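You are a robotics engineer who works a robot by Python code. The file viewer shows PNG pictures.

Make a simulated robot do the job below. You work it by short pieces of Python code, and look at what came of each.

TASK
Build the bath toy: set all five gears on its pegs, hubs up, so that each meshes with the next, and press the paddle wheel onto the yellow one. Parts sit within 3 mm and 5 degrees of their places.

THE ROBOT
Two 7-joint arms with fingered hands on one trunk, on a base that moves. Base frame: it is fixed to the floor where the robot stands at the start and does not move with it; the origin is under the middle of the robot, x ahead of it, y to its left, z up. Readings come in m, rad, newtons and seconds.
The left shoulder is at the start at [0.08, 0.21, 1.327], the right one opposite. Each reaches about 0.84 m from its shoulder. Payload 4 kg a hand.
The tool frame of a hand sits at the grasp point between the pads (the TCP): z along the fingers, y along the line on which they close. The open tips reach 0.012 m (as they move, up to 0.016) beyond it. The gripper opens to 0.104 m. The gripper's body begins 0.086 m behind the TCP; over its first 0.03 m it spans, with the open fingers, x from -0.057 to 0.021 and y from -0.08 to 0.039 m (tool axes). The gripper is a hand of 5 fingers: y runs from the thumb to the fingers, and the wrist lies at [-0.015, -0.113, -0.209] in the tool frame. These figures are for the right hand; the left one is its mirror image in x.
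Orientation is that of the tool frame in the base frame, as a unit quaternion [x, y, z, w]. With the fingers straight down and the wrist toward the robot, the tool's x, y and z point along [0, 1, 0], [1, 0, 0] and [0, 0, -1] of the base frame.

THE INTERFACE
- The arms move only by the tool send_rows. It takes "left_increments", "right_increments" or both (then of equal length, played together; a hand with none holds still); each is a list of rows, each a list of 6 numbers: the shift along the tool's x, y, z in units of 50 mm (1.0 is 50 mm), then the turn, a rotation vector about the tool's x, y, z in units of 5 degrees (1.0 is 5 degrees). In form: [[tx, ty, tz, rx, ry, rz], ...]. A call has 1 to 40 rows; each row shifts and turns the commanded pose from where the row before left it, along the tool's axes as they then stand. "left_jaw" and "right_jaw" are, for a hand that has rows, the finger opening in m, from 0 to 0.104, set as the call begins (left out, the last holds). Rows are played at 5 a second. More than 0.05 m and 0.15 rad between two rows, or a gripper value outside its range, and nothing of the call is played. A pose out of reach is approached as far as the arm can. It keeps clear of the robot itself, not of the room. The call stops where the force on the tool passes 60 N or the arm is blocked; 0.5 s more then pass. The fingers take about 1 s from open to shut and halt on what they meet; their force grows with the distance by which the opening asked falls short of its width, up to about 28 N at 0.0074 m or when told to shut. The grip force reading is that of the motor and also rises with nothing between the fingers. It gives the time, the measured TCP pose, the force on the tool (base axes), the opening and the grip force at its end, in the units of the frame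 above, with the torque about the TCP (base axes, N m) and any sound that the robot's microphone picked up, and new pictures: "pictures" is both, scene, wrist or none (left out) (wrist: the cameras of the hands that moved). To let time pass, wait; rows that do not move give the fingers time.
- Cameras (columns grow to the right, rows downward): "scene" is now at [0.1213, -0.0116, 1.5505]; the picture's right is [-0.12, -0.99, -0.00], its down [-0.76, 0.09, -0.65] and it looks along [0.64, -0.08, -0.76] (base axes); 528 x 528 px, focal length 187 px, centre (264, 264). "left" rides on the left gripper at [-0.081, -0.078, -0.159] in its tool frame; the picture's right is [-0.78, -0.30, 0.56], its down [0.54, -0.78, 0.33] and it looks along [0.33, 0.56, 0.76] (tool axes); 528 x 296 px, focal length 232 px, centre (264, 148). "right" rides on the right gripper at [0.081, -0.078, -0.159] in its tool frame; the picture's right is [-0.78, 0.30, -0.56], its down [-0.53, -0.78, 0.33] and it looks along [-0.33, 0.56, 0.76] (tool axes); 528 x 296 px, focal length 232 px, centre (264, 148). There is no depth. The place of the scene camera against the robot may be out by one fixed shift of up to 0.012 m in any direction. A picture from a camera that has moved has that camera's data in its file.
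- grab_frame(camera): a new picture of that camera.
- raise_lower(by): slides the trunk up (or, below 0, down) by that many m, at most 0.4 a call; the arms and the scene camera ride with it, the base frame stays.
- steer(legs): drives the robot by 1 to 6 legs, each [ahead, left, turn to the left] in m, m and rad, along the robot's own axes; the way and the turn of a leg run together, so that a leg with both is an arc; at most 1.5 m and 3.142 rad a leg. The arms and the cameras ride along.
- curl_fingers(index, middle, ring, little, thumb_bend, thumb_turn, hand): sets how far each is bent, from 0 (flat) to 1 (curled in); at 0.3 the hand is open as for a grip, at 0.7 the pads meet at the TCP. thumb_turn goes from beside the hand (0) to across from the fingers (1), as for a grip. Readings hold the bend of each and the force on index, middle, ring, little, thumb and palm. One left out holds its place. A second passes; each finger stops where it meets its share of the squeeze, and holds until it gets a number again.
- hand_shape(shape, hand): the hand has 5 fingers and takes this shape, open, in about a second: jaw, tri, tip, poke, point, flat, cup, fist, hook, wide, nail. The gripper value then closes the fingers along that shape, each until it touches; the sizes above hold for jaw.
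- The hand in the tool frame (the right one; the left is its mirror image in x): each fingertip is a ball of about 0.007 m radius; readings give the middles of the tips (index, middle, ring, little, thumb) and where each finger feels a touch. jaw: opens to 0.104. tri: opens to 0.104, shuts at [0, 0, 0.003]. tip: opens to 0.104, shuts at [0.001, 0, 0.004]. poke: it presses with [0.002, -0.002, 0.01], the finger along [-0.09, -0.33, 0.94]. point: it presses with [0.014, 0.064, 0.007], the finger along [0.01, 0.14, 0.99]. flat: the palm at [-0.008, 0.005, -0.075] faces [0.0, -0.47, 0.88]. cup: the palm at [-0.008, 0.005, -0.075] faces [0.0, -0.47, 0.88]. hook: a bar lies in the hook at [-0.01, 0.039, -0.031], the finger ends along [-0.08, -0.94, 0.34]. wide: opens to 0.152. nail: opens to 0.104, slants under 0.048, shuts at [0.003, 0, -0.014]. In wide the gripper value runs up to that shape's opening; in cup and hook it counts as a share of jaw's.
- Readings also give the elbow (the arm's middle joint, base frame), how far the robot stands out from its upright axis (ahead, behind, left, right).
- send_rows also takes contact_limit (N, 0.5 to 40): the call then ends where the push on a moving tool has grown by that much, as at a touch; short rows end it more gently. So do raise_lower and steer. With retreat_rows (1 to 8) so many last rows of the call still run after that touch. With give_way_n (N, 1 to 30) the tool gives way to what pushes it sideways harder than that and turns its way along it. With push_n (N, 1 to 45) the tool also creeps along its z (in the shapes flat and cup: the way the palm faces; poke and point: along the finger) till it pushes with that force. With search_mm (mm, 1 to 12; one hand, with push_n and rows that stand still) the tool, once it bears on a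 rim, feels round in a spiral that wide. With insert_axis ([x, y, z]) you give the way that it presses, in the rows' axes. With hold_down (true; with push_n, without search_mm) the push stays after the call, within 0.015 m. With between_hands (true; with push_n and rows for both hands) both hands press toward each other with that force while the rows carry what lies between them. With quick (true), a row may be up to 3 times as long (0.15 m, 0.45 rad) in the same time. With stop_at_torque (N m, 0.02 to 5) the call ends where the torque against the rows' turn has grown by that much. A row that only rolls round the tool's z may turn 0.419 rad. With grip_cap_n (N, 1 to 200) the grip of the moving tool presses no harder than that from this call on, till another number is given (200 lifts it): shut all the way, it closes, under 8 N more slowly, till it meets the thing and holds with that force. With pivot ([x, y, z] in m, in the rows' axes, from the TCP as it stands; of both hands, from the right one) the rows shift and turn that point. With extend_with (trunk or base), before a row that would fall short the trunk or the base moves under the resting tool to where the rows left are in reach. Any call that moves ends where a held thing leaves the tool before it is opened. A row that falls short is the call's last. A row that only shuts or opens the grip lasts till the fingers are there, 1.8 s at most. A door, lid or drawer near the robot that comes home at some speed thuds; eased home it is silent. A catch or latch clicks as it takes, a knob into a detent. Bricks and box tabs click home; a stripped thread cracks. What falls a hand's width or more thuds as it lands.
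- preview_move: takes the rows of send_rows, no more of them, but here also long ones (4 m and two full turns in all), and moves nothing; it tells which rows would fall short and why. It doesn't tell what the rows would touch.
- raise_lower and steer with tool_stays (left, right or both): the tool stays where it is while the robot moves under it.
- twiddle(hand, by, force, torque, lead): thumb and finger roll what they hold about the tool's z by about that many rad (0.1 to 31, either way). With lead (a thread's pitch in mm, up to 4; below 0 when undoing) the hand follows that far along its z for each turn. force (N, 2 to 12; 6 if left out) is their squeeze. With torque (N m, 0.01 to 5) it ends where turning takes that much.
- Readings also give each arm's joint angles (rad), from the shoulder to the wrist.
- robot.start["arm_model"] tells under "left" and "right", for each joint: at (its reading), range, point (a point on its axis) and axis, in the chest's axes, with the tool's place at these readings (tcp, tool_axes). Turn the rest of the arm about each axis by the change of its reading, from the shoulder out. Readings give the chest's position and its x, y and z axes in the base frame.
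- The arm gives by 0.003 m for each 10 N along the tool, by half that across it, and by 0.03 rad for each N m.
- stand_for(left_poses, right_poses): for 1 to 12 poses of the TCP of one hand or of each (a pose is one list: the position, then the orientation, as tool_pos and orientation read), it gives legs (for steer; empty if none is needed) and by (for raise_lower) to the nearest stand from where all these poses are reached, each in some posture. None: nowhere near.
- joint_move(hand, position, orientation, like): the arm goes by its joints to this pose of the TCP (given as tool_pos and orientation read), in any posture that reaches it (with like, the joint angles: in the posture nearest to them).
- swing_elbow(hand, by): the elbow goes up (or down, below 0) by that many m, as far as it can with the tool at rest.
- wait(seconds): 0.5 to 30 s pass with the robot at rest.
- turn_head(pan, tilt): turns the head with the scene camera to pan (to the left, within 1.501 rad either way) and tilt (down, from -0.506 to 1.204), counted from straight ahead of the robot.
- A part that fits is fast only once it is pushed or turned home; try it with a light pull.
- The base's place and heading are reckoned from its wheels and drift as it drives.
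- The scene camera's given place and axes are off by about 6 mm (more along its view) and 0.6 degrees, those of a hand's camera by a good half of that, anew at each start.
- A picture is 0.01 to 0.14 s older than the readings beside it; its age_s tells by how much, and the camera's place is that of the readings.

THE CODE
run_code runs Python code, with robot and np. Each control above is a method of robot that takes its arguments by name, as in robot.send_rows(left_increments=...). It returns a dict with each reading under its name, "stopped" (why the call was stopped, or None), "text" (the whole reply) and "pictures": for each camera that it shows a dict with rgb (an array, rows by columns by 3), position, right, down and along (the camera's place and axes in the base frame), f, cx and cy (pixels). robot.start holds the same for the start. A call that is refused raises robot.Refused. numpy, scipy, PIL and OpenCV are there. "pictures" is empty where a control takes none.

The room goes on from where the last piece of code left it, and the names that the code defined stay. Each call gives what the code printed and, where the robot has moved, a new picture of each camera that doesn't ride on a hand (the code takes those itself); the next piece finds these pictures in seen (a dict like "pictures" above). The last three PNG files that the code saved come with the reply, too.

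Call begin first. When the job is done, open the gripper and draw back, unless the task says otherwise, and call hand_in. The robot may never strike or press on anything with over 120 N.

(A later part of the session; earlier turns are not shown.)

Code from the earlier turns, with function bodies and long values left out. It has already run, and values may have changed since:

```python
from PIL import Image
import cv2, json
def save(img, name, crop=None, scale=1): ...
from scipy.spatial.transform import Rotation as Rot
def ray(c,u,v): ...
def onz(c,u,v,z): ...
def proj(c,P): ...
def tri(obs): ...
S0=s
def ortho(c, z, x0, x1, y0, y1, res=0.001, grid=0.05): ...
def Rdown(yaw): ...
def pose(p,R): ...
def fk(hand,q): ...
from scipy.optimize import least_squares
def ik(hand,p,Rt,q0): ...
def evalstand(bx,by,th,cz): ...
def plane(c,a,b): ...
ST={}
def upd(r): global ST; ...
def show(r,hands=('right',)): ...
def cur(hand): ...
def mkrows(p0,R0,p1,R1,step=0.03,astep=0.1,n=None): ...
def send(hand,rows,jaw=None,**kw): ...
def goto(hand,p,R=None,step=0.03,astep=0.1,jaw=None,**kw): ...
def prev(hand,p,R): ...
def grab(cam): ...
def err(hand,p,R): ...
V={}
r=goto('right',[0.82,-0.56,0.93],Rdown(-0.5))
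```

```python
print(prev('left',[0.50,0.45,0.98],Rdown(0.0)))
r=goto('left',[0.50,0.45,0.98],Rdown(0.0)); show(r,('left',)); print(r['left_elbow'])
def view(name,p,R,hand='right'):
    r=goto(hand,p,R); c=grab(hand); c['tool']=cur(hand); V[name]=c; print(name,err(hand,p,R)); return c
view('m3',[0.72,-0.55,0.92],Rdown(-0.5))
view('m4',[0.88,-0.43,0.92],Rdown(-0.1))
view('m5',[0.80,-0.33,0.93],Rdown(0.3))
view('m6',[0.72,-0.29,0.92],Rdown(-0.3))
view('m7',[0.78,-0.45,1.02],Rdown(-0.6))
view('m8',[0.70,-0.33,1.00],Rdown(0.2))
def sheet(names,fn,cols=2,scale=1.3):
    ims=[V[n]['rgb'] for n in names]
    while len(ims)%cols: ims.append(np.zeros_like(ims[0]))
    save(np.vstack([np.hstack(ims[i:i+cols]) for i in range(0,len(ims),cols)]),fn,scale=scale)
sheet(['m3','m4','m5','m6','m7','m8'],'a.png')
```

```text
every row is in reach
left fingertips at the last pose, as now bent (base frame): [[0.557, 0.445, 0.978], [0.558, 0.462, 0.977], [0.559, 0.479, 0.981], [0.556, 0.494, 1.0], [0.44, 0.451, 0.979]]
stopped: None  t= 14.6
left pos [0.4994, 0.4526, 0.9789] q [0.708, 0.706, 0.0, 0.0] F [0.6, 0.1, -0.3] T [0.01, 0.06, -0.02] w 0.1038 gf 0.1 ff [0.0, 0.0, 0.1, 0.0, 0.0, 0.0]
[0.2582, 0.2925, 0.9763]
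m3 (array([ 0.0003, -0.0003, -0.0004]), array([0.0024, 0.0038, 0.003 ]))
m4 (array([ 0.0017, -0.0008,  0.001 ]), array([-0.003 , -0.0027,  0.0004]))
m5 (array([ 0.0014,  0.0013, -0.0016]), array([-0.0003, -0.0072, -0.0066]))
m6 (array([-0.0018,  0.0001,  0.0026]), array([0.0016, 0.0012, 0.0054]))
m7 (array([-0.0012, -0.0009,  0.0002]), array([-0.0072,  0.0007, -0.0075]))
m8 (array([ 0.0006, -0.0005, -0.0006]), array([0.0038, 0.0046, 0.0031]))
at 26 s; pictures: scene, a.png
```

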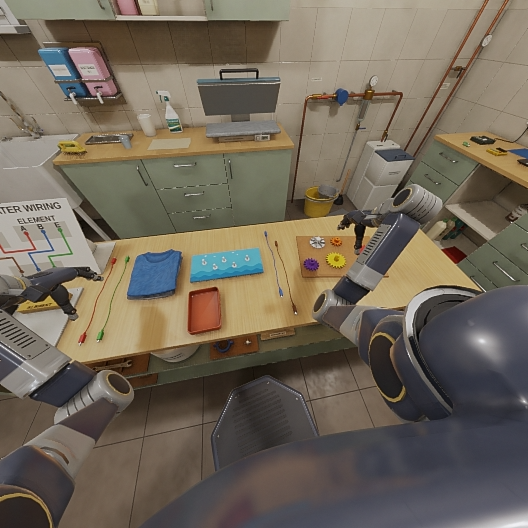

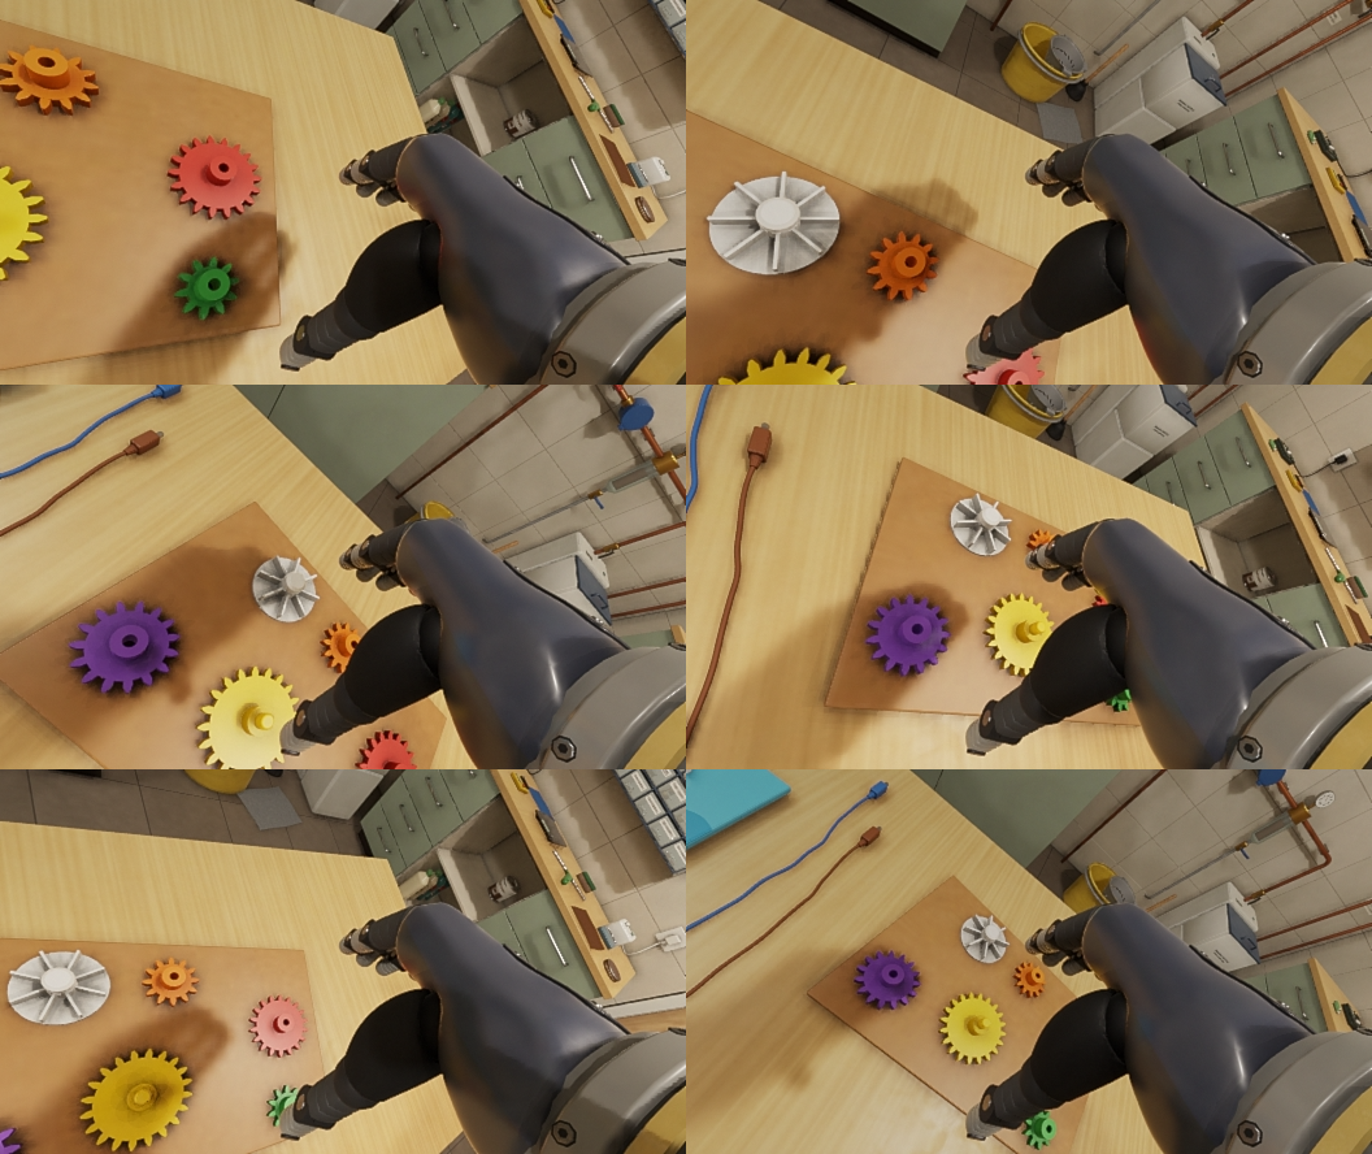

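```python
view('b1',[0.72,-0.02,0.96],Rdown(0.5))
view('b2',[0.76,0.06,0.92],Rdown(0.65))
view('b3',[0.76,0.15,0.91],Rdown(0.8))
view('b4',[0.74,0.08,0.93],Rdown(1.3))
view('b5',[0.74,0.04,0.93],Rdown(0.0))
view('b6',[0.70,0.08,1.02],Rdown(0.5))
view('b7',[0.66,0.08,0.90],Rdown(0.6))
view('b8',[0.76,-0.01,0.90],Rdown(0.6))
sheet(['b1','b2','b3','b4'],'a.png');sheet(['b5','b6','b7','b8'],'b.png')
```

```text
b1 (array([-0.0008,  0.0005,  0.0002]), array([ 0.0024, -0.0038,  0.0042]))
b2 (array([-0.0004,  0.0004,  0.001 ]), array([ 0.0018,  0.0036, -0.0051]))
b3 (array([ 0.0011, -0.0006, -0.0005]), array([ 0.0008,  0.0019, -0.002 ]))
b4 (array([ 0.0007,  0.    , -0.0024]), array([-0.0045, -0.0034,  0.002 ]))
b5 (array([-0.0014,  0.0005,  0.0026]), array([0.0028, 0.0028, 0.    ]))
b6 (array([ 0.0007, -0.0002, -0.0004]), array([ 0.    ,  0.    , -0.0002]))
b7 (array([ 0.0004, -0.0016,  0.0011]), array([ 0.0018, -0.0009, -0.0015]))
b8 (array([-0.0007,  0.0032, -0.0018]), array([-0.0001, -0.0045,  0.0012]))
at 41 s; pictures: scene, a.png, b.png
```

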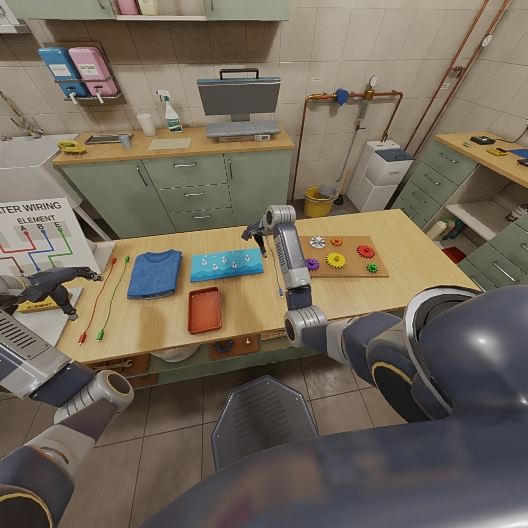

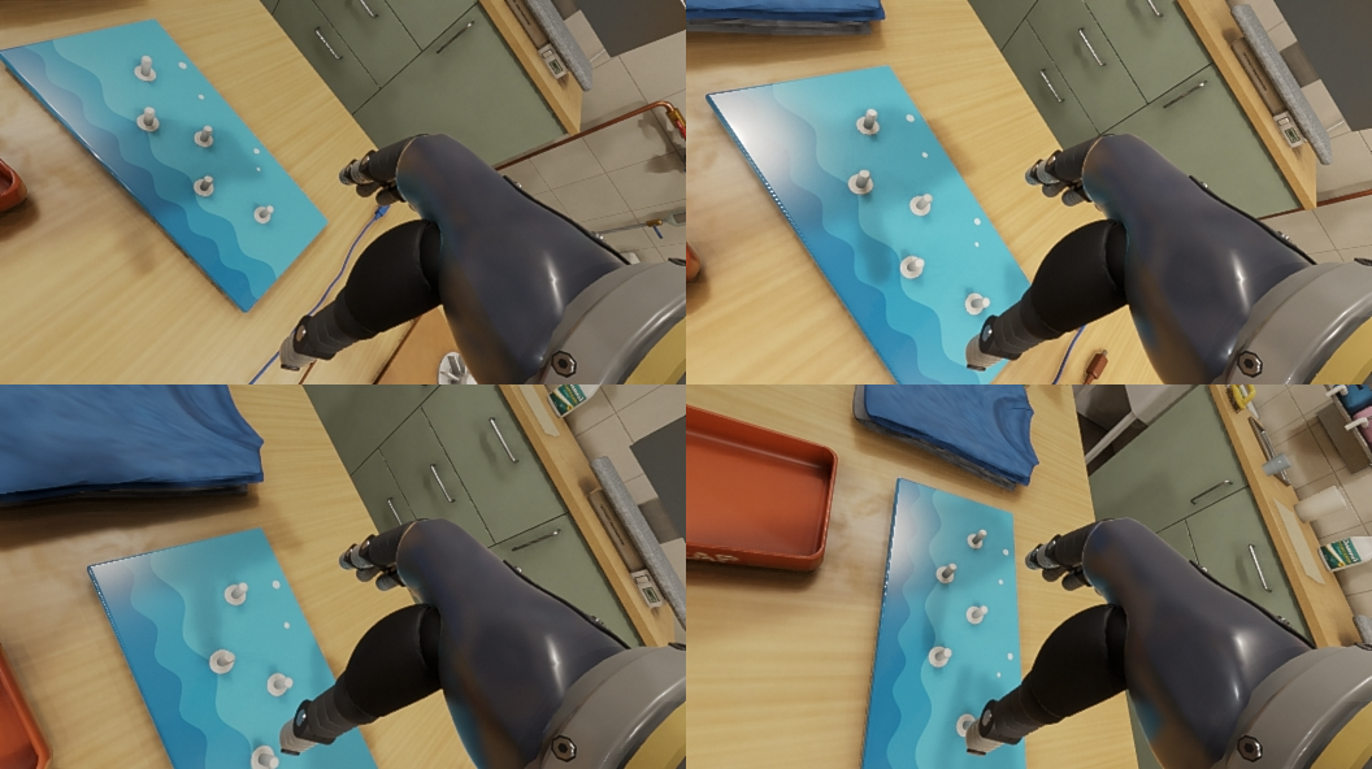

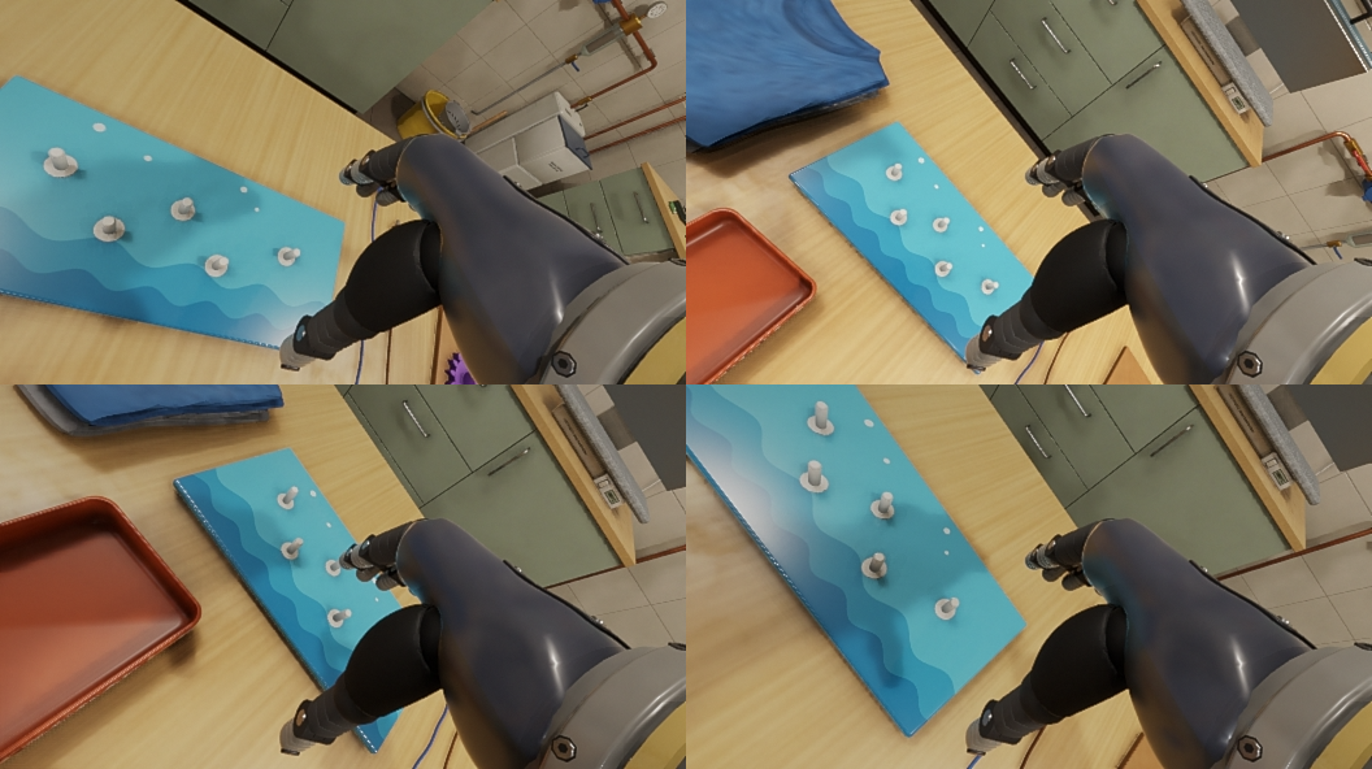

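```python
def sh(x,y): return ((x%686.4)/1.3,(y%384.8)/1.3)
raw={'b1':{'d1':sh(183,65),'d2':sh(201,97),'d3':sh(256,151),'d4':sh(258,170)},
'b2':{'d1':sh(910,118),'d2':sh(924,154),'d3':sh(977,221),'d4':sh(977,244)},
'b3':{'d1':sh(275,584),'d2':sh(286,625)},
'b4':{'d1':sh(1006,552),'d2':sh(1004,583),'d3':sh(1010,656),'d4':sh(999,675)},
'b5':{'d1':sh(99,127),'d2':sh(148,158),'d3':sh(244,189),'d4':sh(257,210)},
'b6':{'d1':sh(922,160),'d2':sh(936,186),'d3':sh(981,229),'d4':sh(983,245)},
'b7':{'d1':sh(313,493),'d2':sh(329,525),'d4':sh(377,599)},
'b8':{'d1':sh(869,423),'d2':sh(887,461),'d3':sh(946,531),'d4':sh(947,553)},
'm1':{'org':(517/2.5,294/2.5),'red':(688/2.5,476/2.5)},'m2':{'red':(386/2.5,565/2.5)},
'm3':{'org':sh(47,62),'red':sh(223,168),'grn':sh(214,284)},'m4':{'org':sh(910,262)},
'm5':{'pur':sh(129,641)},'m6':{'pur':sh(917,630)},'m7':{'org':sh(174,976),'red':sh(286,1022)},
'm8':{'pur':sh(893,974),'org':sh(1036,977),'grn':sh(1045,1129)}}
def blob(c,u,v,kind,rad=6):
    im=c['rgb'].astype(float)
    for it in range(3):
        i0,j0=int(v)-rad,int(u)-rad
        w=im[max(i0,0):i0+2*rad+1,max(j0,0):j0+2*rad+1]
        g=w[...,0] if kind=='white' else -w.max(2)
        yy,xx=np.mgrid[max(i0,0):max(i0,0)+g.shape[0],max(j0,0):max(j0,0)+g.shape[1]]+0.5
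        d=np.hypot(xx-u,yy-v)
        bg=np.median(g[(d>rad-1.5)&(d<rad+0.5)]); pk=g[d<2.5].max()
        wt=np.clip((g-bg)/(pk-bg+1e-6)-0.3,0,0.35)*(d<rad)
        u,v=(wt*xx).sum()/wt.sum(),(wt*yy).sum()/wt.sum()
    return u,v
OBS=[]
for n,d in raw.items():
    for k,(u,v) in d.items():
        rad=7 if k[0]=='d' else (4 if n in('m7','m8') or (n,k)==('m1','red') else 6)
        uu,vv=blob(V[n],u,v,'white' if k[0]=='d' else 'dark',rad)
        OBS.append((n,k,uu,vv)); 
        if np.hypot(uu-u,vv-v)>1: print('moved',n,k,uu-u,vv-v)
def corr(c,x):
    # x: 3 shift in camera axes, 3 rotvec in camera axes, optional f scale
    Rc=np.stack([c['right'],c['down'],c['along']],1); U,_,Vt=np.linalg.svd(Rc); Rc=U@Vt
    Rn=Rc@Rot.from_rotvec(x[3:6]).as_matrix()
    o=dict(c); o['position']=np.array(c['position'])+Rc@x[:3]; o['right'],o['down'],o['along']=Rn.T
    return o
def BA(OBS,prior=True):
    keys=sorted({o[1] for o in OBS})
    P0=np.array([tri([(V[n],u,v) for n,k,u,v in OBS if k==kk])[0] for kk in keys])
    names=sorted({o[0] for o in OBS})
    def f(x):
        C={n:corr(V[n],x[:6]) for n in names}; P=x[6:].reshape(-1,3)
        res=[proj(C[n],P[keys.index(k)])-[u,v] for n,k,u,v in OBS]
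        return np.r_[np.ravel(res),0.3*x[:3]/0.003,0.3*x[3:6]/0.005]
    x0=np.r_[np.zeros(6),P0.ravel()]
    print('rms0',np.sqrt(np.mean(f(x0)[:-6]**2)))
    r_=least_squares(f,x0,x_scale=0.001,loss='soft_l1',f_scale=0.5)
    print('rms',np.sqrt(np.mean(r_.fun[:-6]**2)))
    cov=np.linalg.inv(r_.jac.T@r_.jac)*np.mean(r_.fun**2)
    print('x',r_.x[:6],'sd',np.sqrt(np.diag(cov))[:6])
    return r_.x[:6],dict(zip(keys,r_.x[6:].reshape(-1,3))),r_.fun[:-6].reshape(-1,2)
XR,PT,res=BA(OBS)
for k in PT: print(k,PT[k])
for o,e in zip(OBS,res): print(o[:2],np.round(e,2))
```

```text
moved b1 d3 1.246317181346285 -0.4962385061281367
moved b2 d2 1.1668308665349798 0.8257339034272633
moved b3 d1 1.0484949808741248 0.7951106859437118
moved b3 d2 0.8547411781570418 0.6221114183828718
moved b4 d2 -1.8857108823130204 -0.4308883052329122
moved b4 d3 0.7224087406689819 0.7981797798430534
moved b6 d1 4.165569279878781 -3.3916660507523346
moved b6 d3 5.386755101967793 -4.06358637689965
moved b7 d1 6.511781508221617 -3.6470775529696624
moved b8 d3 1.0010691906345244 0.2449023759212281
moved m8 org 1.971499782498995 -0.8011390247340557
moved m8 grn 3.562273774383243 0.2820905954799855
rms0 1.6267883026009453
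rms 1.2190567864226718
x [ 0.0051 -0.0013  0.0028  0.0005  0.0038 -0.001 ] sd [0.0088 0.0056 0.0115 0.0073 0.0077 0.0057]
d1 [0.7814 0.2124 0.8179]
d2 [0.7794 0.1728 0.8173]
d3 [0.8004 0.0946 0.8185]
d4 [0.789  0.0746 0.8185]
grn [ 0.7118 -0.4988  0.836 ]
org [ 0.8677 -0.386   0.8382]
pur [ 0.7343 -0.2476  0.837 ]
red [ 0.8067 -0.5037  0.8376]
('b1', 'd1') [ 0.12 -0.2 ]
('b1', 'd2') [ 0.21 -0.01]
('b1', 'd3') [-0.23  0.27]
('b1', 'd4') [ 0.08 -0.11]
('b2', 'd1') [ 0.01 -1.11]
('b2', 'd2') [-0.04 -0.83]
('b2', 'd3') [ 0.33 -1.06]
('b2', 'd4') [ 0.07 -0.83]
('b3', 'd1') [ 0.41 -0.11]
('b3', 'd2') [0.07 0.05]
('b4', 'd1') [0.19 0.8 ]
('b4', 'd2') [-0.39  0.97]
('b4', 'd3') [-0.09  0.71]
('b4', 'd4') [-0.36  0.92]
('b5', 'd1') [0.23 0.05]
('b5', 'd2') [0.06 0.12]
('b5', 'd3') [ 0.12 -0.17]
('b5', 'd4') [-0.05  0.12]
('b6', 'd1') [-3.69  3.04]
('b6', 'd2') [ 0.71 -0.54]
('b6', 'd3') [-4.28  3.21]
('b6', 'd4') [ 0.25 -0.71]
('b7', 'd1') [-6.2   4.51]
('b7', 'd2') [-0.26  0.35]
('b7', 'd4') [0.11 0.49]
('b8', 'd1') [-0.07 -0.61]
('b8', 'd2') [-0.3  -0.26]
('b8', 'd3') [ 0.01 -0.45]
('b8', 'd4') [-0.35 -0.12]
('m1', 'org') [0.72 0.37]
('m1', 'red') [ 0.12 -0.12]
('m2', 'red') [0.57 0.13]
('m3', 'org') [-0.12  0.3 ]
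('m3', 'red') [-0.29 -0.06]
('m3', 'grn') [0.14 0.3 ]
('m4', 'org') [-0.56 -1.74]
('m5', 'pur') [-0.05 -0.51]
('m6', 'pur') [-0.06  0.4 ]
('m7', 'org') [0.25 0.24]
('m7', 'red') [-0.52  0.06]
('m8', 'pur') [0.52 0.25]
('m8', 'org') [ 0.84 -0.44]
('m8', 'grn') [ 0.04 -0.74]
at 41 s; pictures: none, as the robot has not moved
```

```python
def blob(c,u,v,kind,rad=6):
    im=c['rgb'].astype(float)
    for it in range(3):
        i0,j0=int(v)-rad-1,int(u)-rad-1
        w=im[max(i0,0):i0+2*rad+3,max(j0,0):j0+2*rad+3]
        g=w.min(2) if kind=='white' else -w.max(2)
        yy,xx=np.mgrid[max(i0,0):max(i0,0)+g.shape[0],max(j0,0):max(j0,0)+g.shape[1]]+0.5
        d=np.hypot(xx-u,yy-v)
        bg=np.median(g[(d>rad-1)&(d<rad+0.5)]); pk=g[d<2].max()
        m=((g-bg)/(pk-bg+1e-6)>0.3).astype(np.uint8)
        nl,lab=cv2.connectedComponents(m,connectivity=4)
        gi=np.where(d<2,g,-1e9); l0=lab[np.unravel_index(gi.argmax(),g.shape)]
        wt=np.clip((g-bg)/(pk-bg+1e-6)-0.3,0,0.4)*(d<rad)*(lab==l0)
        u,v=(wt*xx).sum()/wt.sum(),(wt*yy).sum()/wt.sum()
    return u,v
OBS=[]
for n,d in raw.items():
    for k,(u,v) in d.items():
        rad=(6 if n in('b5','b8','b2') else 5) if k[0]=='d' else (4 if n in('m7','m8') or (n,k)==('m1','red') else 6)
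        uu,vv=blob(V[n],u,v,'white' if k[0]=='d' else 'dark',rad)
        if np.hypot(uu-u,vv-v)>1.8: print('moved',n,k,uu-u,vv-v); continue
        OBS.append((n,k,uu,vv)); 
XR,PT,res=BA(OBS)
for k in PT: print(k,PT[k])
for o,e in zip(OBS,res): print(o[:2],np.round(e,2),V[o[0]]['age_s'])
# repeatability of the pose reading at rest
for i in range(3):
    r=upd(robot.wait(seconds=0.5)); c=grab('right'); print(r['right_tool_pos'],c['position'],c['along'],blob(c,*raw['b8']['d3'],'white',6))
print(V['b8']['position'],V['b8']['along'],blob(V['b8'],*raw['b8']['d3'],'white',6))
```

```text
moved b4 d2 -1.8850060783763354 -0.4101840571824198
moved m8 org 1.9721892290119172 -0.808067391179577
moved m8 grn 3.57091185071107 0.28554063901924565
rms0 1.1547742806306467
rms 0.42503404762565883
code12:53: RuntimeWarning: invalid value encountered in sqrt
  print('x',r_.x[:6],'sd',np.sqrt(np.diag(cov))[:6])
x [ 0.0038 -0.0007  0.0024  0.0027  0.0083 -0.0001] sd [0.0017 0.0016 0.0031 0.0026 0.0009 0.0019]
d1 [0.7815 0.2125 0.8175]
d2 [0.7796 0.1728 0.8173]
d3 [0.8    0.0944 0.8186]
d4 [0.789  0.0747 0.819 ]
grn [ 0.7151 -0.5061  0.8023]
org [ 0.8677 -0.3861  0.8385]
pur [ 0.7343 -0.2474  0.837 ]
red [ 0.8067 -0.5036  0.8378]
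('b1', 'd1') [-0.03  0.06] 0.029
('b1', 'd2') [0.04 0.19] 0.029
('b1', 'd3') [0.07 0.03] 0.029
('b1', 'd4') [-0.02 -0.03] 0.029
('b2', 'd1') [-0.1  -0.86] 0.042
('b2', 'd2') [ 0.01 -0.72] 0.042
('b2', 'd3') [ 0.13 -0.69] 0.042
('b2', 'd4') [ 0.19 -0.84] 0.042
('b3', 'd1') [0.33 0.02] 0.054
('b3', 'd2') [0.22 0.09] 0.054
('b4', 'd1') [-0.11  1.06] 0.032
('b4', 'd3') [-0.39  0.91] 0.032
('b4', 'd4') [-0.24  0.94] 0.032
('b5', 'd1') [0.07 0.19] 0.023
('b5', 'd2') [0.08 0.13] 0.023
('b5', 'd3') [0.06 0.29] 0.023
('b5', 'd4') [-0.    0.16] 0.023
('b6', 'd1') [ 0.19 -0.51] 0.051
('b6', 'd2') [ 0.43 -0.34] 0.051
('b6', 'd3') [ 0.18 -0.53] 0.051
('b6', 'd4') [ 0.04 -0.55] 0.051
('b7', 'd1') [-0.25  0.47] 0.047
('b7', 'd2') [-0.42  0.51] 0.047
('b7', 'd4') [0.07 0.48] 0.047
('b8', 'd1') [-0.15 -0.25] 0.025
('b8', 'd2') [-0.24 -0.11] 0.025
('b8', 'd3') [-0.24 -0.14] 0.025
('b8', 'd4') [-0.26 -0.2 ] 0.025
('m1', 'org') [0.85 0.45] 0.053
('m1', 'red') [ 0.08 -0.17] 0.053
('m2', 'red') [0.76 0.14] 0.031
('m3', 'org') [-0.13  0.03] 0.036
('m3', 'red') [-0.24 -0.12] 0.036
('m3', 'grn') [0. 0.] 0.036
('m4', 'org') [-0.12 -1.7 ] 0.03
('m5', 'pur') [-0.03 -0.59] 0.042
('m6', 'pur') [0.   0.33] 0.052
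('m7', 'org') [0.06 0.42] 0.029
('m7', 'red') [-0.75  0.21] 0.029
('m8', 'pur') [0.27 0.32] 0.039
[0.7607, -0.013, 0.9017] [0.65   0.0114 1.0605] [ 0.6447  0.0362 -0.7635] (np.float64(200.82940854565427), np.float64(112.78901971984547))
[0.7606, -0.013, 0.9016] [0.65   0.0114 1.0604] [ 0.6445  0.0362 -0.7637] (np.float64(200.9291487088183), np.float64(112.72373384103454))
[0.7606, -0.013, 0.9016] [0.65   0.0114 1.0605] [ 0.6445  0.0362 -0.7637] (np.float64(200.87607506072004), np.float64(112.76140214159956))
[0.6502 0.0112 1.0607] [ 0.6441  0.0365 -0.764 ] (np.float64(200.70874615972411), np.float64(112.72241202916841))
at 43 s; pictures: scene
```

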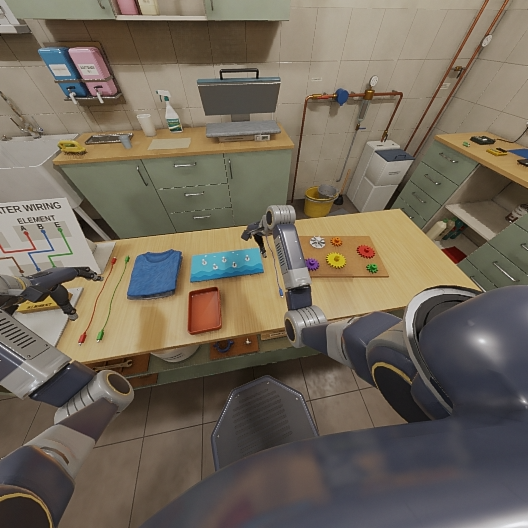

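```python
def C(n): return corr(V[n],XR)
G={'grn':onz(C('m3'),*[o[2:] for o in OBS if o[:2]==('m3','grn')][0],0.8378),'org':PT['org'],'pur':PT['pur'],'red':PT['red']}
G['yel']=tri([(C('m1'),384/2.5,484/2.5),(C('m5'),*sh(264,721)),(C('m6'),*sh(1038,628)),(C('m7'),*sh(141,1096)),(C('m8'),*sh(984,1023))]); print(G['yel']); G['yel']=G['yel'][0]
G['pad']=tri([(C('m1'),331/2.5,211/2.5),(C('m4'),*sh(777,213)),(C('m5'),*sh(294,581)),(C('m6'),*sh(990,517)),(C('m7'),*sh(57,978)),(C('m8'),*sh(990,934))]); print(G['pad']); G['pad']=G['pad'][0]
print(G)
print('mat corner',tri([(C('m1'),149/2.5,64/2.5),(C('m5'),*sh(256,502)),(C('m6'),*sh(903,459)),(C('m8'),*sh(954,876))]))
print('mat corner',tri([(C('m2'),498/2.5,349/2.5),(C('m3'),*sh(271,99)),(C('m7'),*sh(304,950))]))
def patch(c,P,z,half=0.05,res=0.00025,circles=()):
    o=ortho(c,z,P[0]-half,P[0]+half,P[1]-half,P[1]+half,res,0)
    n=int(round(2*half/res)); o=np.ascontiguousarray(o[:n,:n])
    for r_ in circles: cv2.circle(o,(int(half/res*16),int(half/res*16)),int(r_/res*16),(0,255,255),1,cv2.LINE_AA,4)
    return o
rows=[]
for z in (0.8175,):
    rows.append(np.hstack([patch(C(n),G[k],z,circles=cc) for n,k,cc in [('m1','yel',(0.044,)),('m2','red',(0.04,)),('m5','pur',(0.034,))]]))
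    rows.append(np.hstack([patch(C(n),G[k],z,circles=cc) for n,k,cc in [('m4','org',(0.028,)),('m3','grn',(0.024,)),('m4','pad',(0.036,))]]))
save(np.vstack(rows),'a.png')
save(ortho(C('b5'),0.818,0.68,0.82,-0.01,0.25,0.0002,0.02),'b.png')
save(ortho(C('b2'),0.818,0.68,0.82,-0.01,0.25,0.0002,0.02),'c.png')
```

```text
(array([ 0.7566, -0.3567,  0.8438]), [array([-0.1,  0.8]), array([ 0.5, -1.4]), array([-0.7, -0.2]), array([0.4, 1.1]), array([ 0.7, -0.1])])
(array([ 0.8676, -0.2959,  0.8337]), [array([0. , 1.7]), array([ 0.6, -1.5]), array([ 0.4, -0.2]), array([-1. , -0.2]), array([0.4, 2.3]), array([ 1.2, -1. ])])
{'grn': array([ 0.712 , -0.4981,  0.8378]), 'org': array([ 0.8677, -0.3861,  0.8385]), 'pur': array([ 0.7343, -0.2474,  0.837 ]), 'red': array([ 0.8067, -0.5036,  0.8378]), 'yel': array([ 0.7566, -0.3567,  0.8438]), 'pad': array([ 0.8676, -0.2959,  0.8337])}
mat corner (array([ 0.9156, -0.2036,  0.8083]), [array([0.6, 1.6]), array([-0.5, -0.3]), array([ 0.4, -1. ]), array([ 0. , -0.1])])
mat corner (array([ 0.9143, -0.5608,  0.8109]), [array([ 1.1, -0. ]), array([-0. , -0.5]), array([-0.7,  0.5])])
at 43 s; pictures: a.png, b.png, c.png
```

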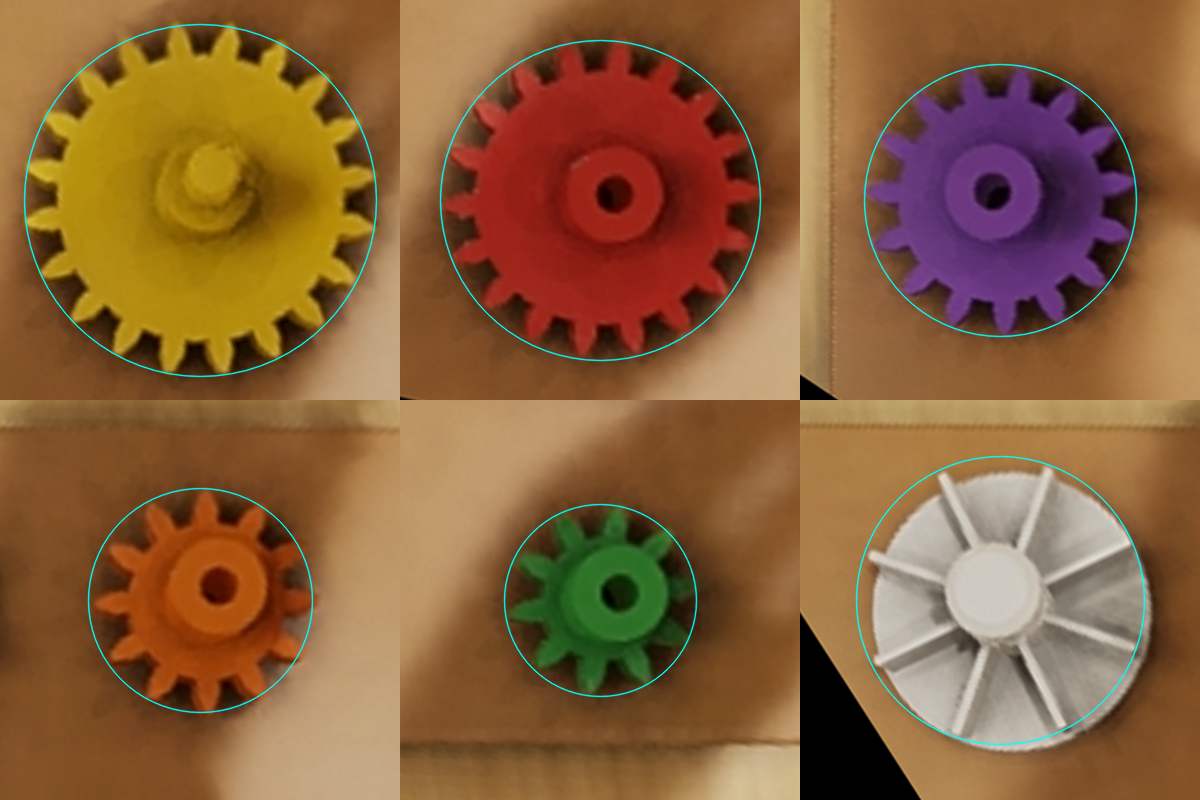

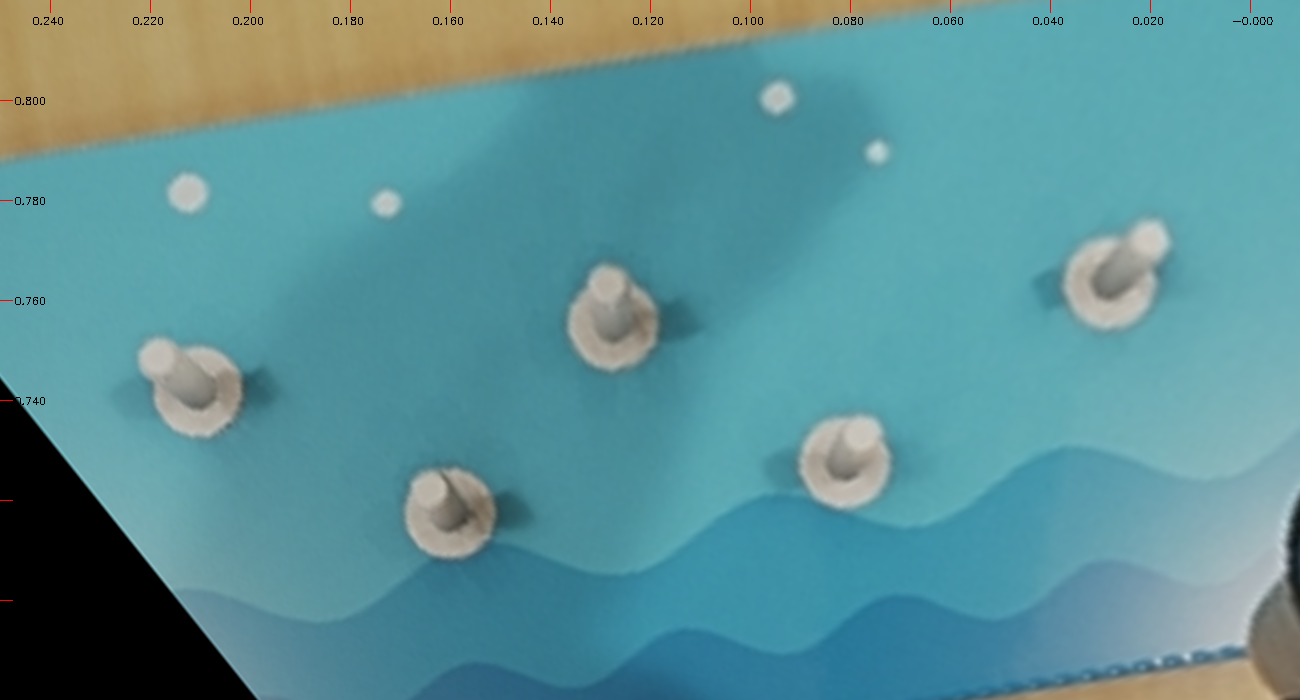

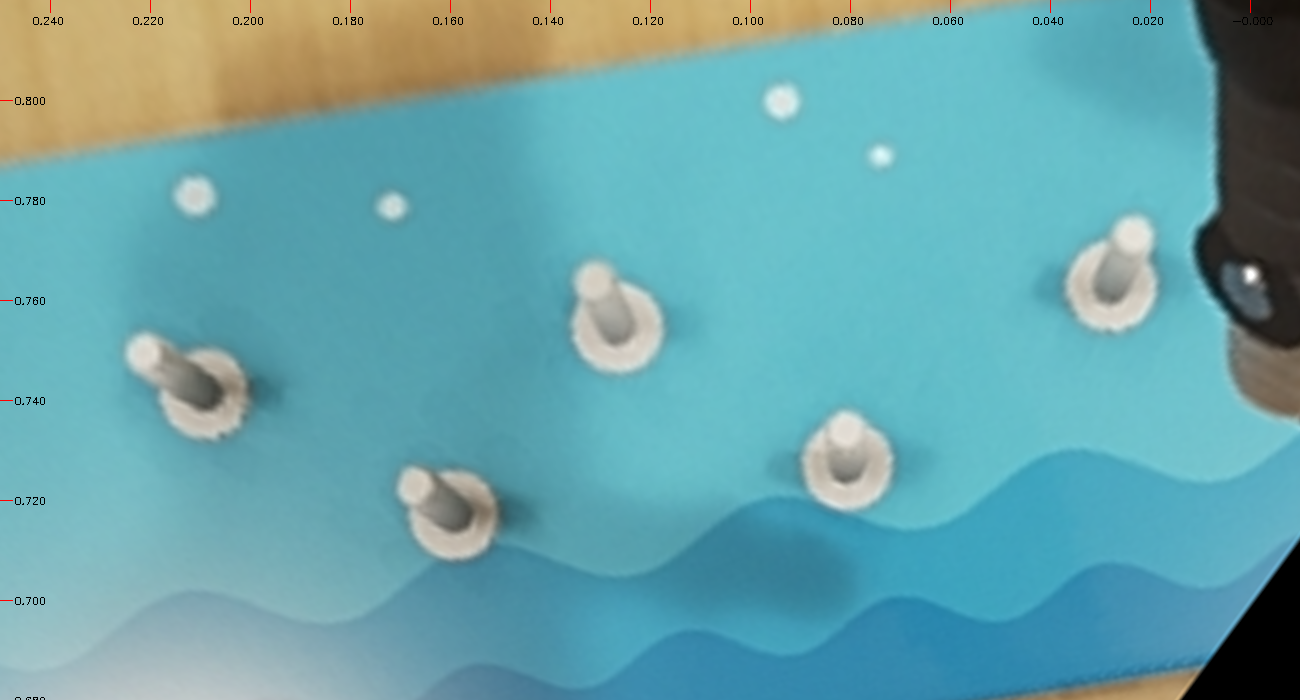

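```python
def px2xy(j,i): return np.array([0.82-i*0.0002,0.25-j*0.0002])
PEG={k:px2xy(*v) for k,v in zip(['red','grn','pur','org','yel'],[(198,391),(450,513),(613,325),(845,461),(1109,283)])}
print(PEG)
tops=[(159,357),(429,490),(608,283),(862,434),(1150,239)]; tops2=[(145,353),(416,486),(595,280),(847,429),(1132,235)]
for a,b in zip(tops,tops2):
    print(tri([(C('b5'),*proj(C('b5'),np.r_[px2xy(*a),0.818])),(C('b2'),*proj(C('b2'),np.r_[px2xy(*b),0.818]))]))
for k,a in zip(PEG,tops):
    c=C('b5'); Q=np.r_[px2xy(*a),0.818]; p=c['position']; t=np.dot(PEG[k]-p[:2],(Q-p)[:2])/np.dot((Q-p)[:2],(Q-p)[:2]); print(k,p+t*(Q-p))
goto('right',[0.74,-0.10,0.96],Rdown(0.3))
ims=[]
for shp in ('tri','tip'):
    r=upd(robot.hand_shape(shape=shp,hand='right')); print(shp,r['right_fingertips'],r['right_bend'])
    for w in (0.045,0.022):
        r=send('right',[[0]*6]*4,jaw=w); print(w,r['right_grip_width'],r['right_fingertips'],r['right_bend']); ims.append(grab('right')['rgb'])
save(np.vstack([np.hstack(ims[:2]),np.hstack(ims[2:])]),'a.png',scale=1.3)
```

```text
{'red': array([0.7418, 0.2104]), 'grn': array([0.7174, 0.16  ]), 'pur': array([0.755 , 0.1274]), 'org': array([0.7278, 0.081 ]), 'yel': array([0.7634, 0.0282])}
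(array([0.7439, 0.2127, 0.8329]), [array([-0.1,  0.1]), array([0.1, 0. ])])
(array([0.7189, 0.1618, 0.8325]), [array([-0.1,  0. ]), array([0.1, 0. ])])
(array([0.7579, 0.1279, 0.8324]), [array([-0.2,  0.1]), array([ 0.2, -0. ])])
(array([0.7286, 0.0803, 0.8357]), [array([-0.1,  0.1]), array([ 0.1, -0. ])])
(array([0.7637, 0.0276, 0.8385]), [array([-0.2,  0.2]), array([ 0.3, -0. ])])
red [0.7419 0.2103 0.8394]
grn [0.7171 0.1603 0.8409]
pur [0.755  0.1276 0.841 ]
org [0.7277 0.0809 0.8396]
yel [0.7633 0.0281 0.8402]
tri [[0.0083, 0.0586, 0.0026], [-0.0088, 0.0599, 0.0036], [-0.0252, -0.0072, -0.0513], [-0.0363, -0.0093, -0.055], [0.0003, -0.0586, 0.0022]] [0.31, 0.3, 0.93, 0.92, 0.3, 0.97]
0.045 0.0445 [[0.009, 0.0288, 0.0044], [-0.009, 0.0288, 0.0035], [-0.0244, -0.0062, -0.0546], [-0.0354, -0.0082, -0.0617], [-0.0006, -0.0314, 0.0026]] [0.53, 0.53, 0.95, 0.96, 0.52, 1.0]
0.022 0.0228 [[0.0086, 0.0182, 0.0041], [-0.0088, 0.0187, 0.0033], [-0.0244, -0.0062, -0.0546], [-0.0354, -0.0082, -0.0617], [-0.0001, -0.019, 0.0026]] [0.61, 0.62, 0.95, 0.96, 0.61, 1.0]
tip [[0.0007, 0.0573, 0.0027], [-0.0094, -0.0029, -0.0449], [-0.0244, -0.0062, -0.0546], [-0.0354, -0.0082, -0.0617], [-0.0011, -0.0584, 0.0021]] [0.31, 0.91, 0.95, 0.96, 0.33, 0.98]
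0.045 0.0454 [[-0.0001, 0.0299, 0.0037], [-0.0092, -0.0042, -0.0471], [-0.0244, -0.0062, -0.0546], [-0.0369, -0.008, -0.062], [0.0004, -0.03, 0.0029]] [0.52, 0.93, 0.95, 0.96, 0.52, 1.0]
0.022 0.0191 [[0.0004, 0.0179, 0.004], [-0.0092, -0.0042, -0.0471], [-0.0244, -0.0062, -0.0546], [-0.036, -0.0081, -0.0627], [0.0005, -0.0194, 0.0033]] [0.61, 0.93, 0.95, 0.96, 0.63, 1.0]
at 53 s; pictures: scene, a.png
```

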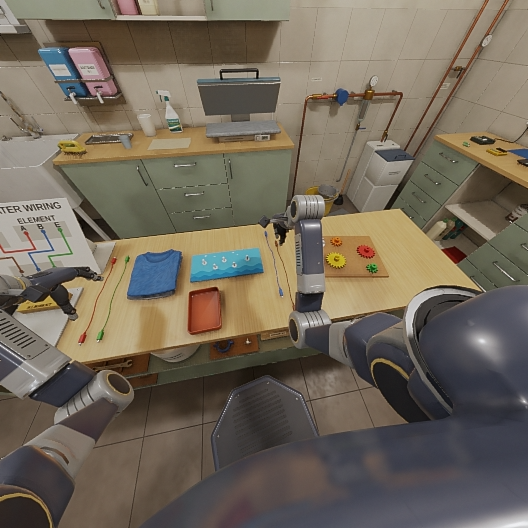

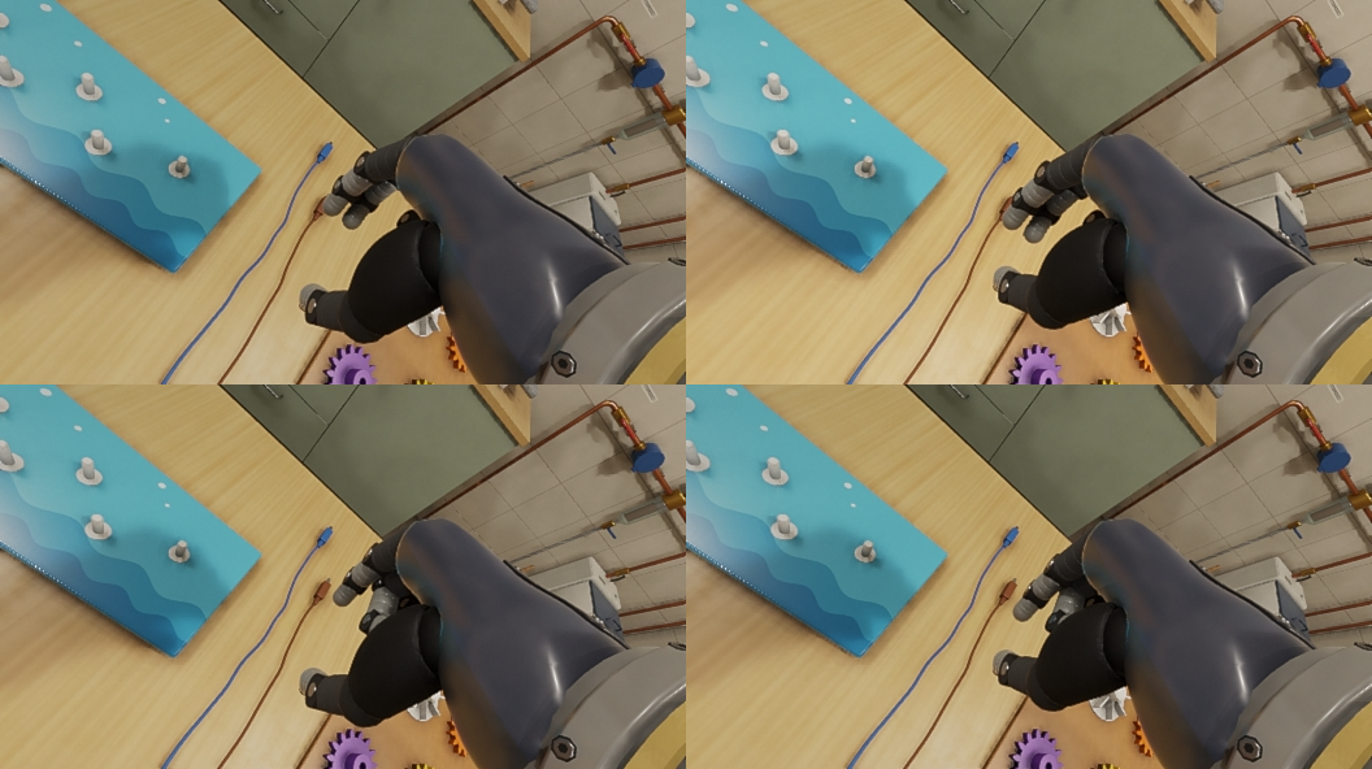

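```python
r=upd(robot.hand_shape(shape='tri',hand='right'))
def settle(p,R,tol=0.0006,n=3,hand='right',**kw):
    for i in range(n):
        e,a=err(hand,p,R)
        if np.linalg.norm(e)<tol and np.linalg.norm(a)<0.004: break
        r=goto(hand,p,R,**kw)
        if r['stopped']: break
    print('settle err',*err(hand,p,R))
def look(name=None,hand='right'):
    upd(robot.wait(seconds=0.5))
    c=grab(hand); c['tool']=cur(hand)
    if name: V[name]=c
    return corr(c,XR if hand=='right' else XL)
def marks(c,pts,fn,crop=(160,110,340,290),scale=5,circ=()):
    im=np.array(Image.fromarray(c['rgb']).crop(crop).resize(((crop[2]-crop[0])*scale,(crop[3]-crop[1])*scale),Image.BICUBIC))
    for P in pts:
        u,v=(proj(c,P)-crop[:2])*scale; cv2.drawMarker(im,(int(u),int(v)),(0,255,255),cv2.MARKER_CROSS,12,1)
    for P,rr in circ:
        a=np.linspace(0,2*np.pi,60); Q=np.array(P)+rr*np.stack([np.cos(a),np.sin(a),0*a],1)
        cv2.polylines(im,[(((proj(c,Q)-crop[:2])*scale)*16).astype(np.int32)],True,(0,255,255),1,cv2.LINE_AA,4)
    if fn: save(im,fn)
    return im
Rg=Rdown(-0.45)
goto('right',[0.80,-0.50,0.92],Rg,jaw=0.045)
p=np.r_[G['red'][:2],0.862]-Rg[:,1]*0.001
goto('right',p,Rg,step=0.015); settle(p,Rg)
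c=look('g_red'); 
marks(c,[G['red']],'a.png',circ=[(G['red'],0.011),(np.r_[G['red'][:2],0.8175],0.0397)])
u,v=blob(c,*proj(c,G['red']),'dark',8); print(u,v,onz(c,u,v,0.8378))
```

```text
settle err [ 0.0009 -0.0003  0.0008] [ 0.      0.     -0.0036]
237.54444435679008 201.0111111864197 [ 0.8009 -0.498   0.8378]
at 62 s; pictures: scene, a.png
```

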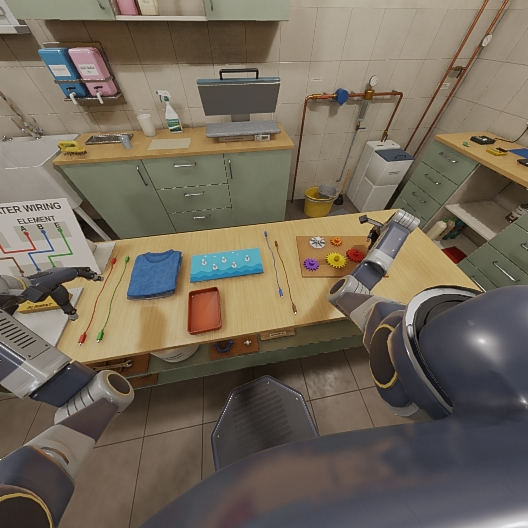

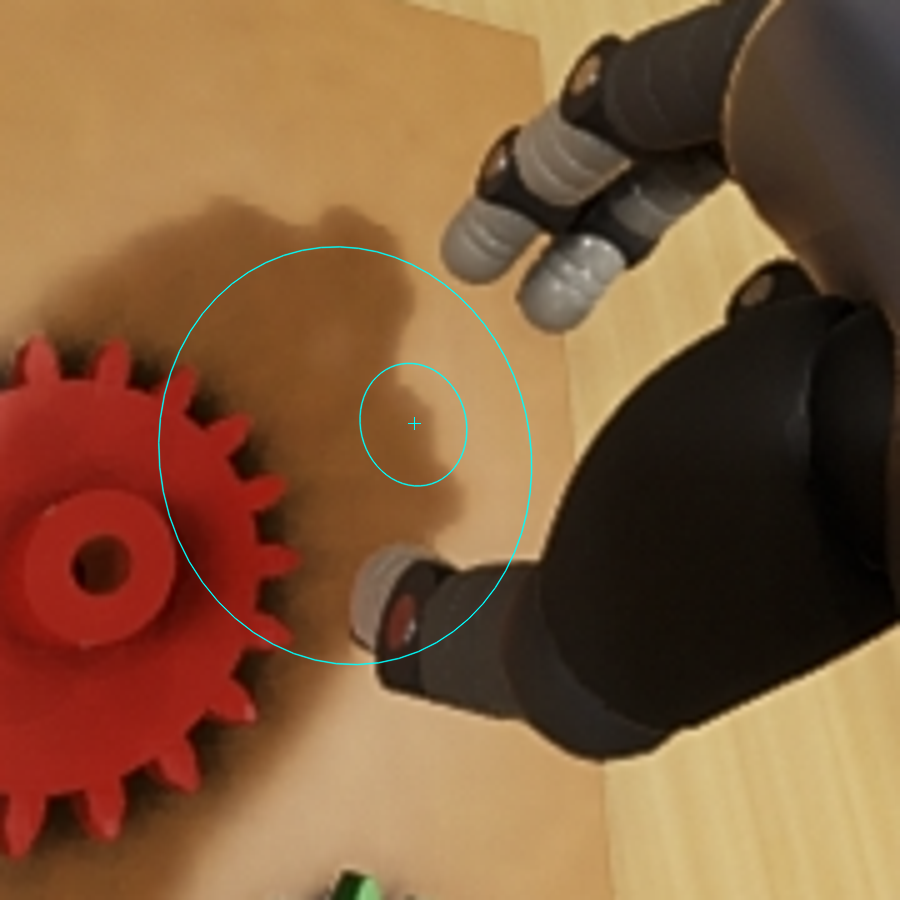

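```python
show(ST); print(ST['text'])
print(G['red'],c['position'],c['along'])
print('red now',onz(c,180,223,0.8378),'mat corner',onz(c,267.6,118.4,0.81))
save(c,'a.png',scale=2.5)
save(seen['scene'],'b.png',(280,210,420,300),8)
```

```text
stopped: None  t= 61.7
right pos [0.8051, -0.5029, 0.8615] q [0.846, 0.533, 0.0, 0.001] F [-0.3, 0.0, 0.6] T [-0.01, 0.03, 0.0] w 0.0436 gf 0.1 ff [0.0, 0.0, 0.1, 0.0, 0.0, 0.0]
time: 61.7
left_tool_pos: [0.4989, 0.4512, 0.9793]
left_orientation: [0.708, 0.706, 0.001, -0.001]
left_ft_force: [-0.3, 0.2, 0.2]
left_mean force: [0.01, -0.49, -0.13]
left_ft_torque: [0.0, 0.0, 0.01]
left_grip_width: 0.1038
left_finger_force: 0.1
left_shape: jaw
left_bend: [0.3, 0.3, 0.3, 0.3, 0.3, 0.97]
left_finger forces: [0.0, 0.0, 0.1, 0.0, 0.1, 0.0]
left_fingertips: [[-0.0058, 0.0583, 0.0027], [0.0108, 0.0584, 0.0041], [0.0284, 0.0604, 0.0005], [0.0432, 0.0573, -0.0193], [0.0003, -0.0594, 0.0022]]
left_joint angles: [0.436, 0.668, 0.113, 1.616, 0.431, -1.817, -0.682]
left_elbow: [0.2564, 0.2892, 0.9776]
right_tool_pos: [0.8051, -0.5029, 0.8615]
right_orientation: [0.846, 0.533, 0.0, 0.001]
right_ft_force: [-0.3, 0.0, 0.6]
right_mean force: [-0.38, -0.3, -0.16]
right_ft_torque: [-0.01, 0.03, 0.0]
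right_grip_width: 0.0436
right_finger_force: 0.1
right_shape: tri
right_bend: [0.53, 0.53, 0.95, 0.96, 0.53, 1.0]
right_finger forces: [0.0, 0.0, 0.1, 0.0, 0.0, 0.0]
right_fingertips: [[0.0086, 0.0294, 0.0034], [-0.0091, 0.0289, 0.0037], [-0.0244, -0.0062, -0.0546], [-0.036, -0.0081, -0.0627], [0.0002, -0.0313, 0.0027]]
right_joint angles: [0.634, 0.805, 0.506, 1.0, -0.182, -1.101, -0.295]
right_elbow: [0.4742, -0.2684, 1.0065]
trunk travel left (down, up): [-0.602, 0.238]
robot x, y, heading: [0.1295, -0.0537, 0.348]
stands out: [0.596, 0.27, 0.452, 0.713]
chest position: [0.1324, -0.0505, 1.2268]
chest axes: [[0.9405, 0.3399, -0.0026], [-0.3399, 0.9405, 0.0005], [0.0026, 0.0004, 1.0]]
head pan, tilt: [-0.351, 0.901]
[ 0.8067 -0.5036  0.8378] [ 0.7693 -0.3988  1.0202] [ 0.3599 -0.5477 -0.7553]
red now [ 0.7839 -0.4495  0.8378] mat corner [ 0.9121 -0.5606  0.81  ]
at 62 s; pictures: a.png, b.png
```

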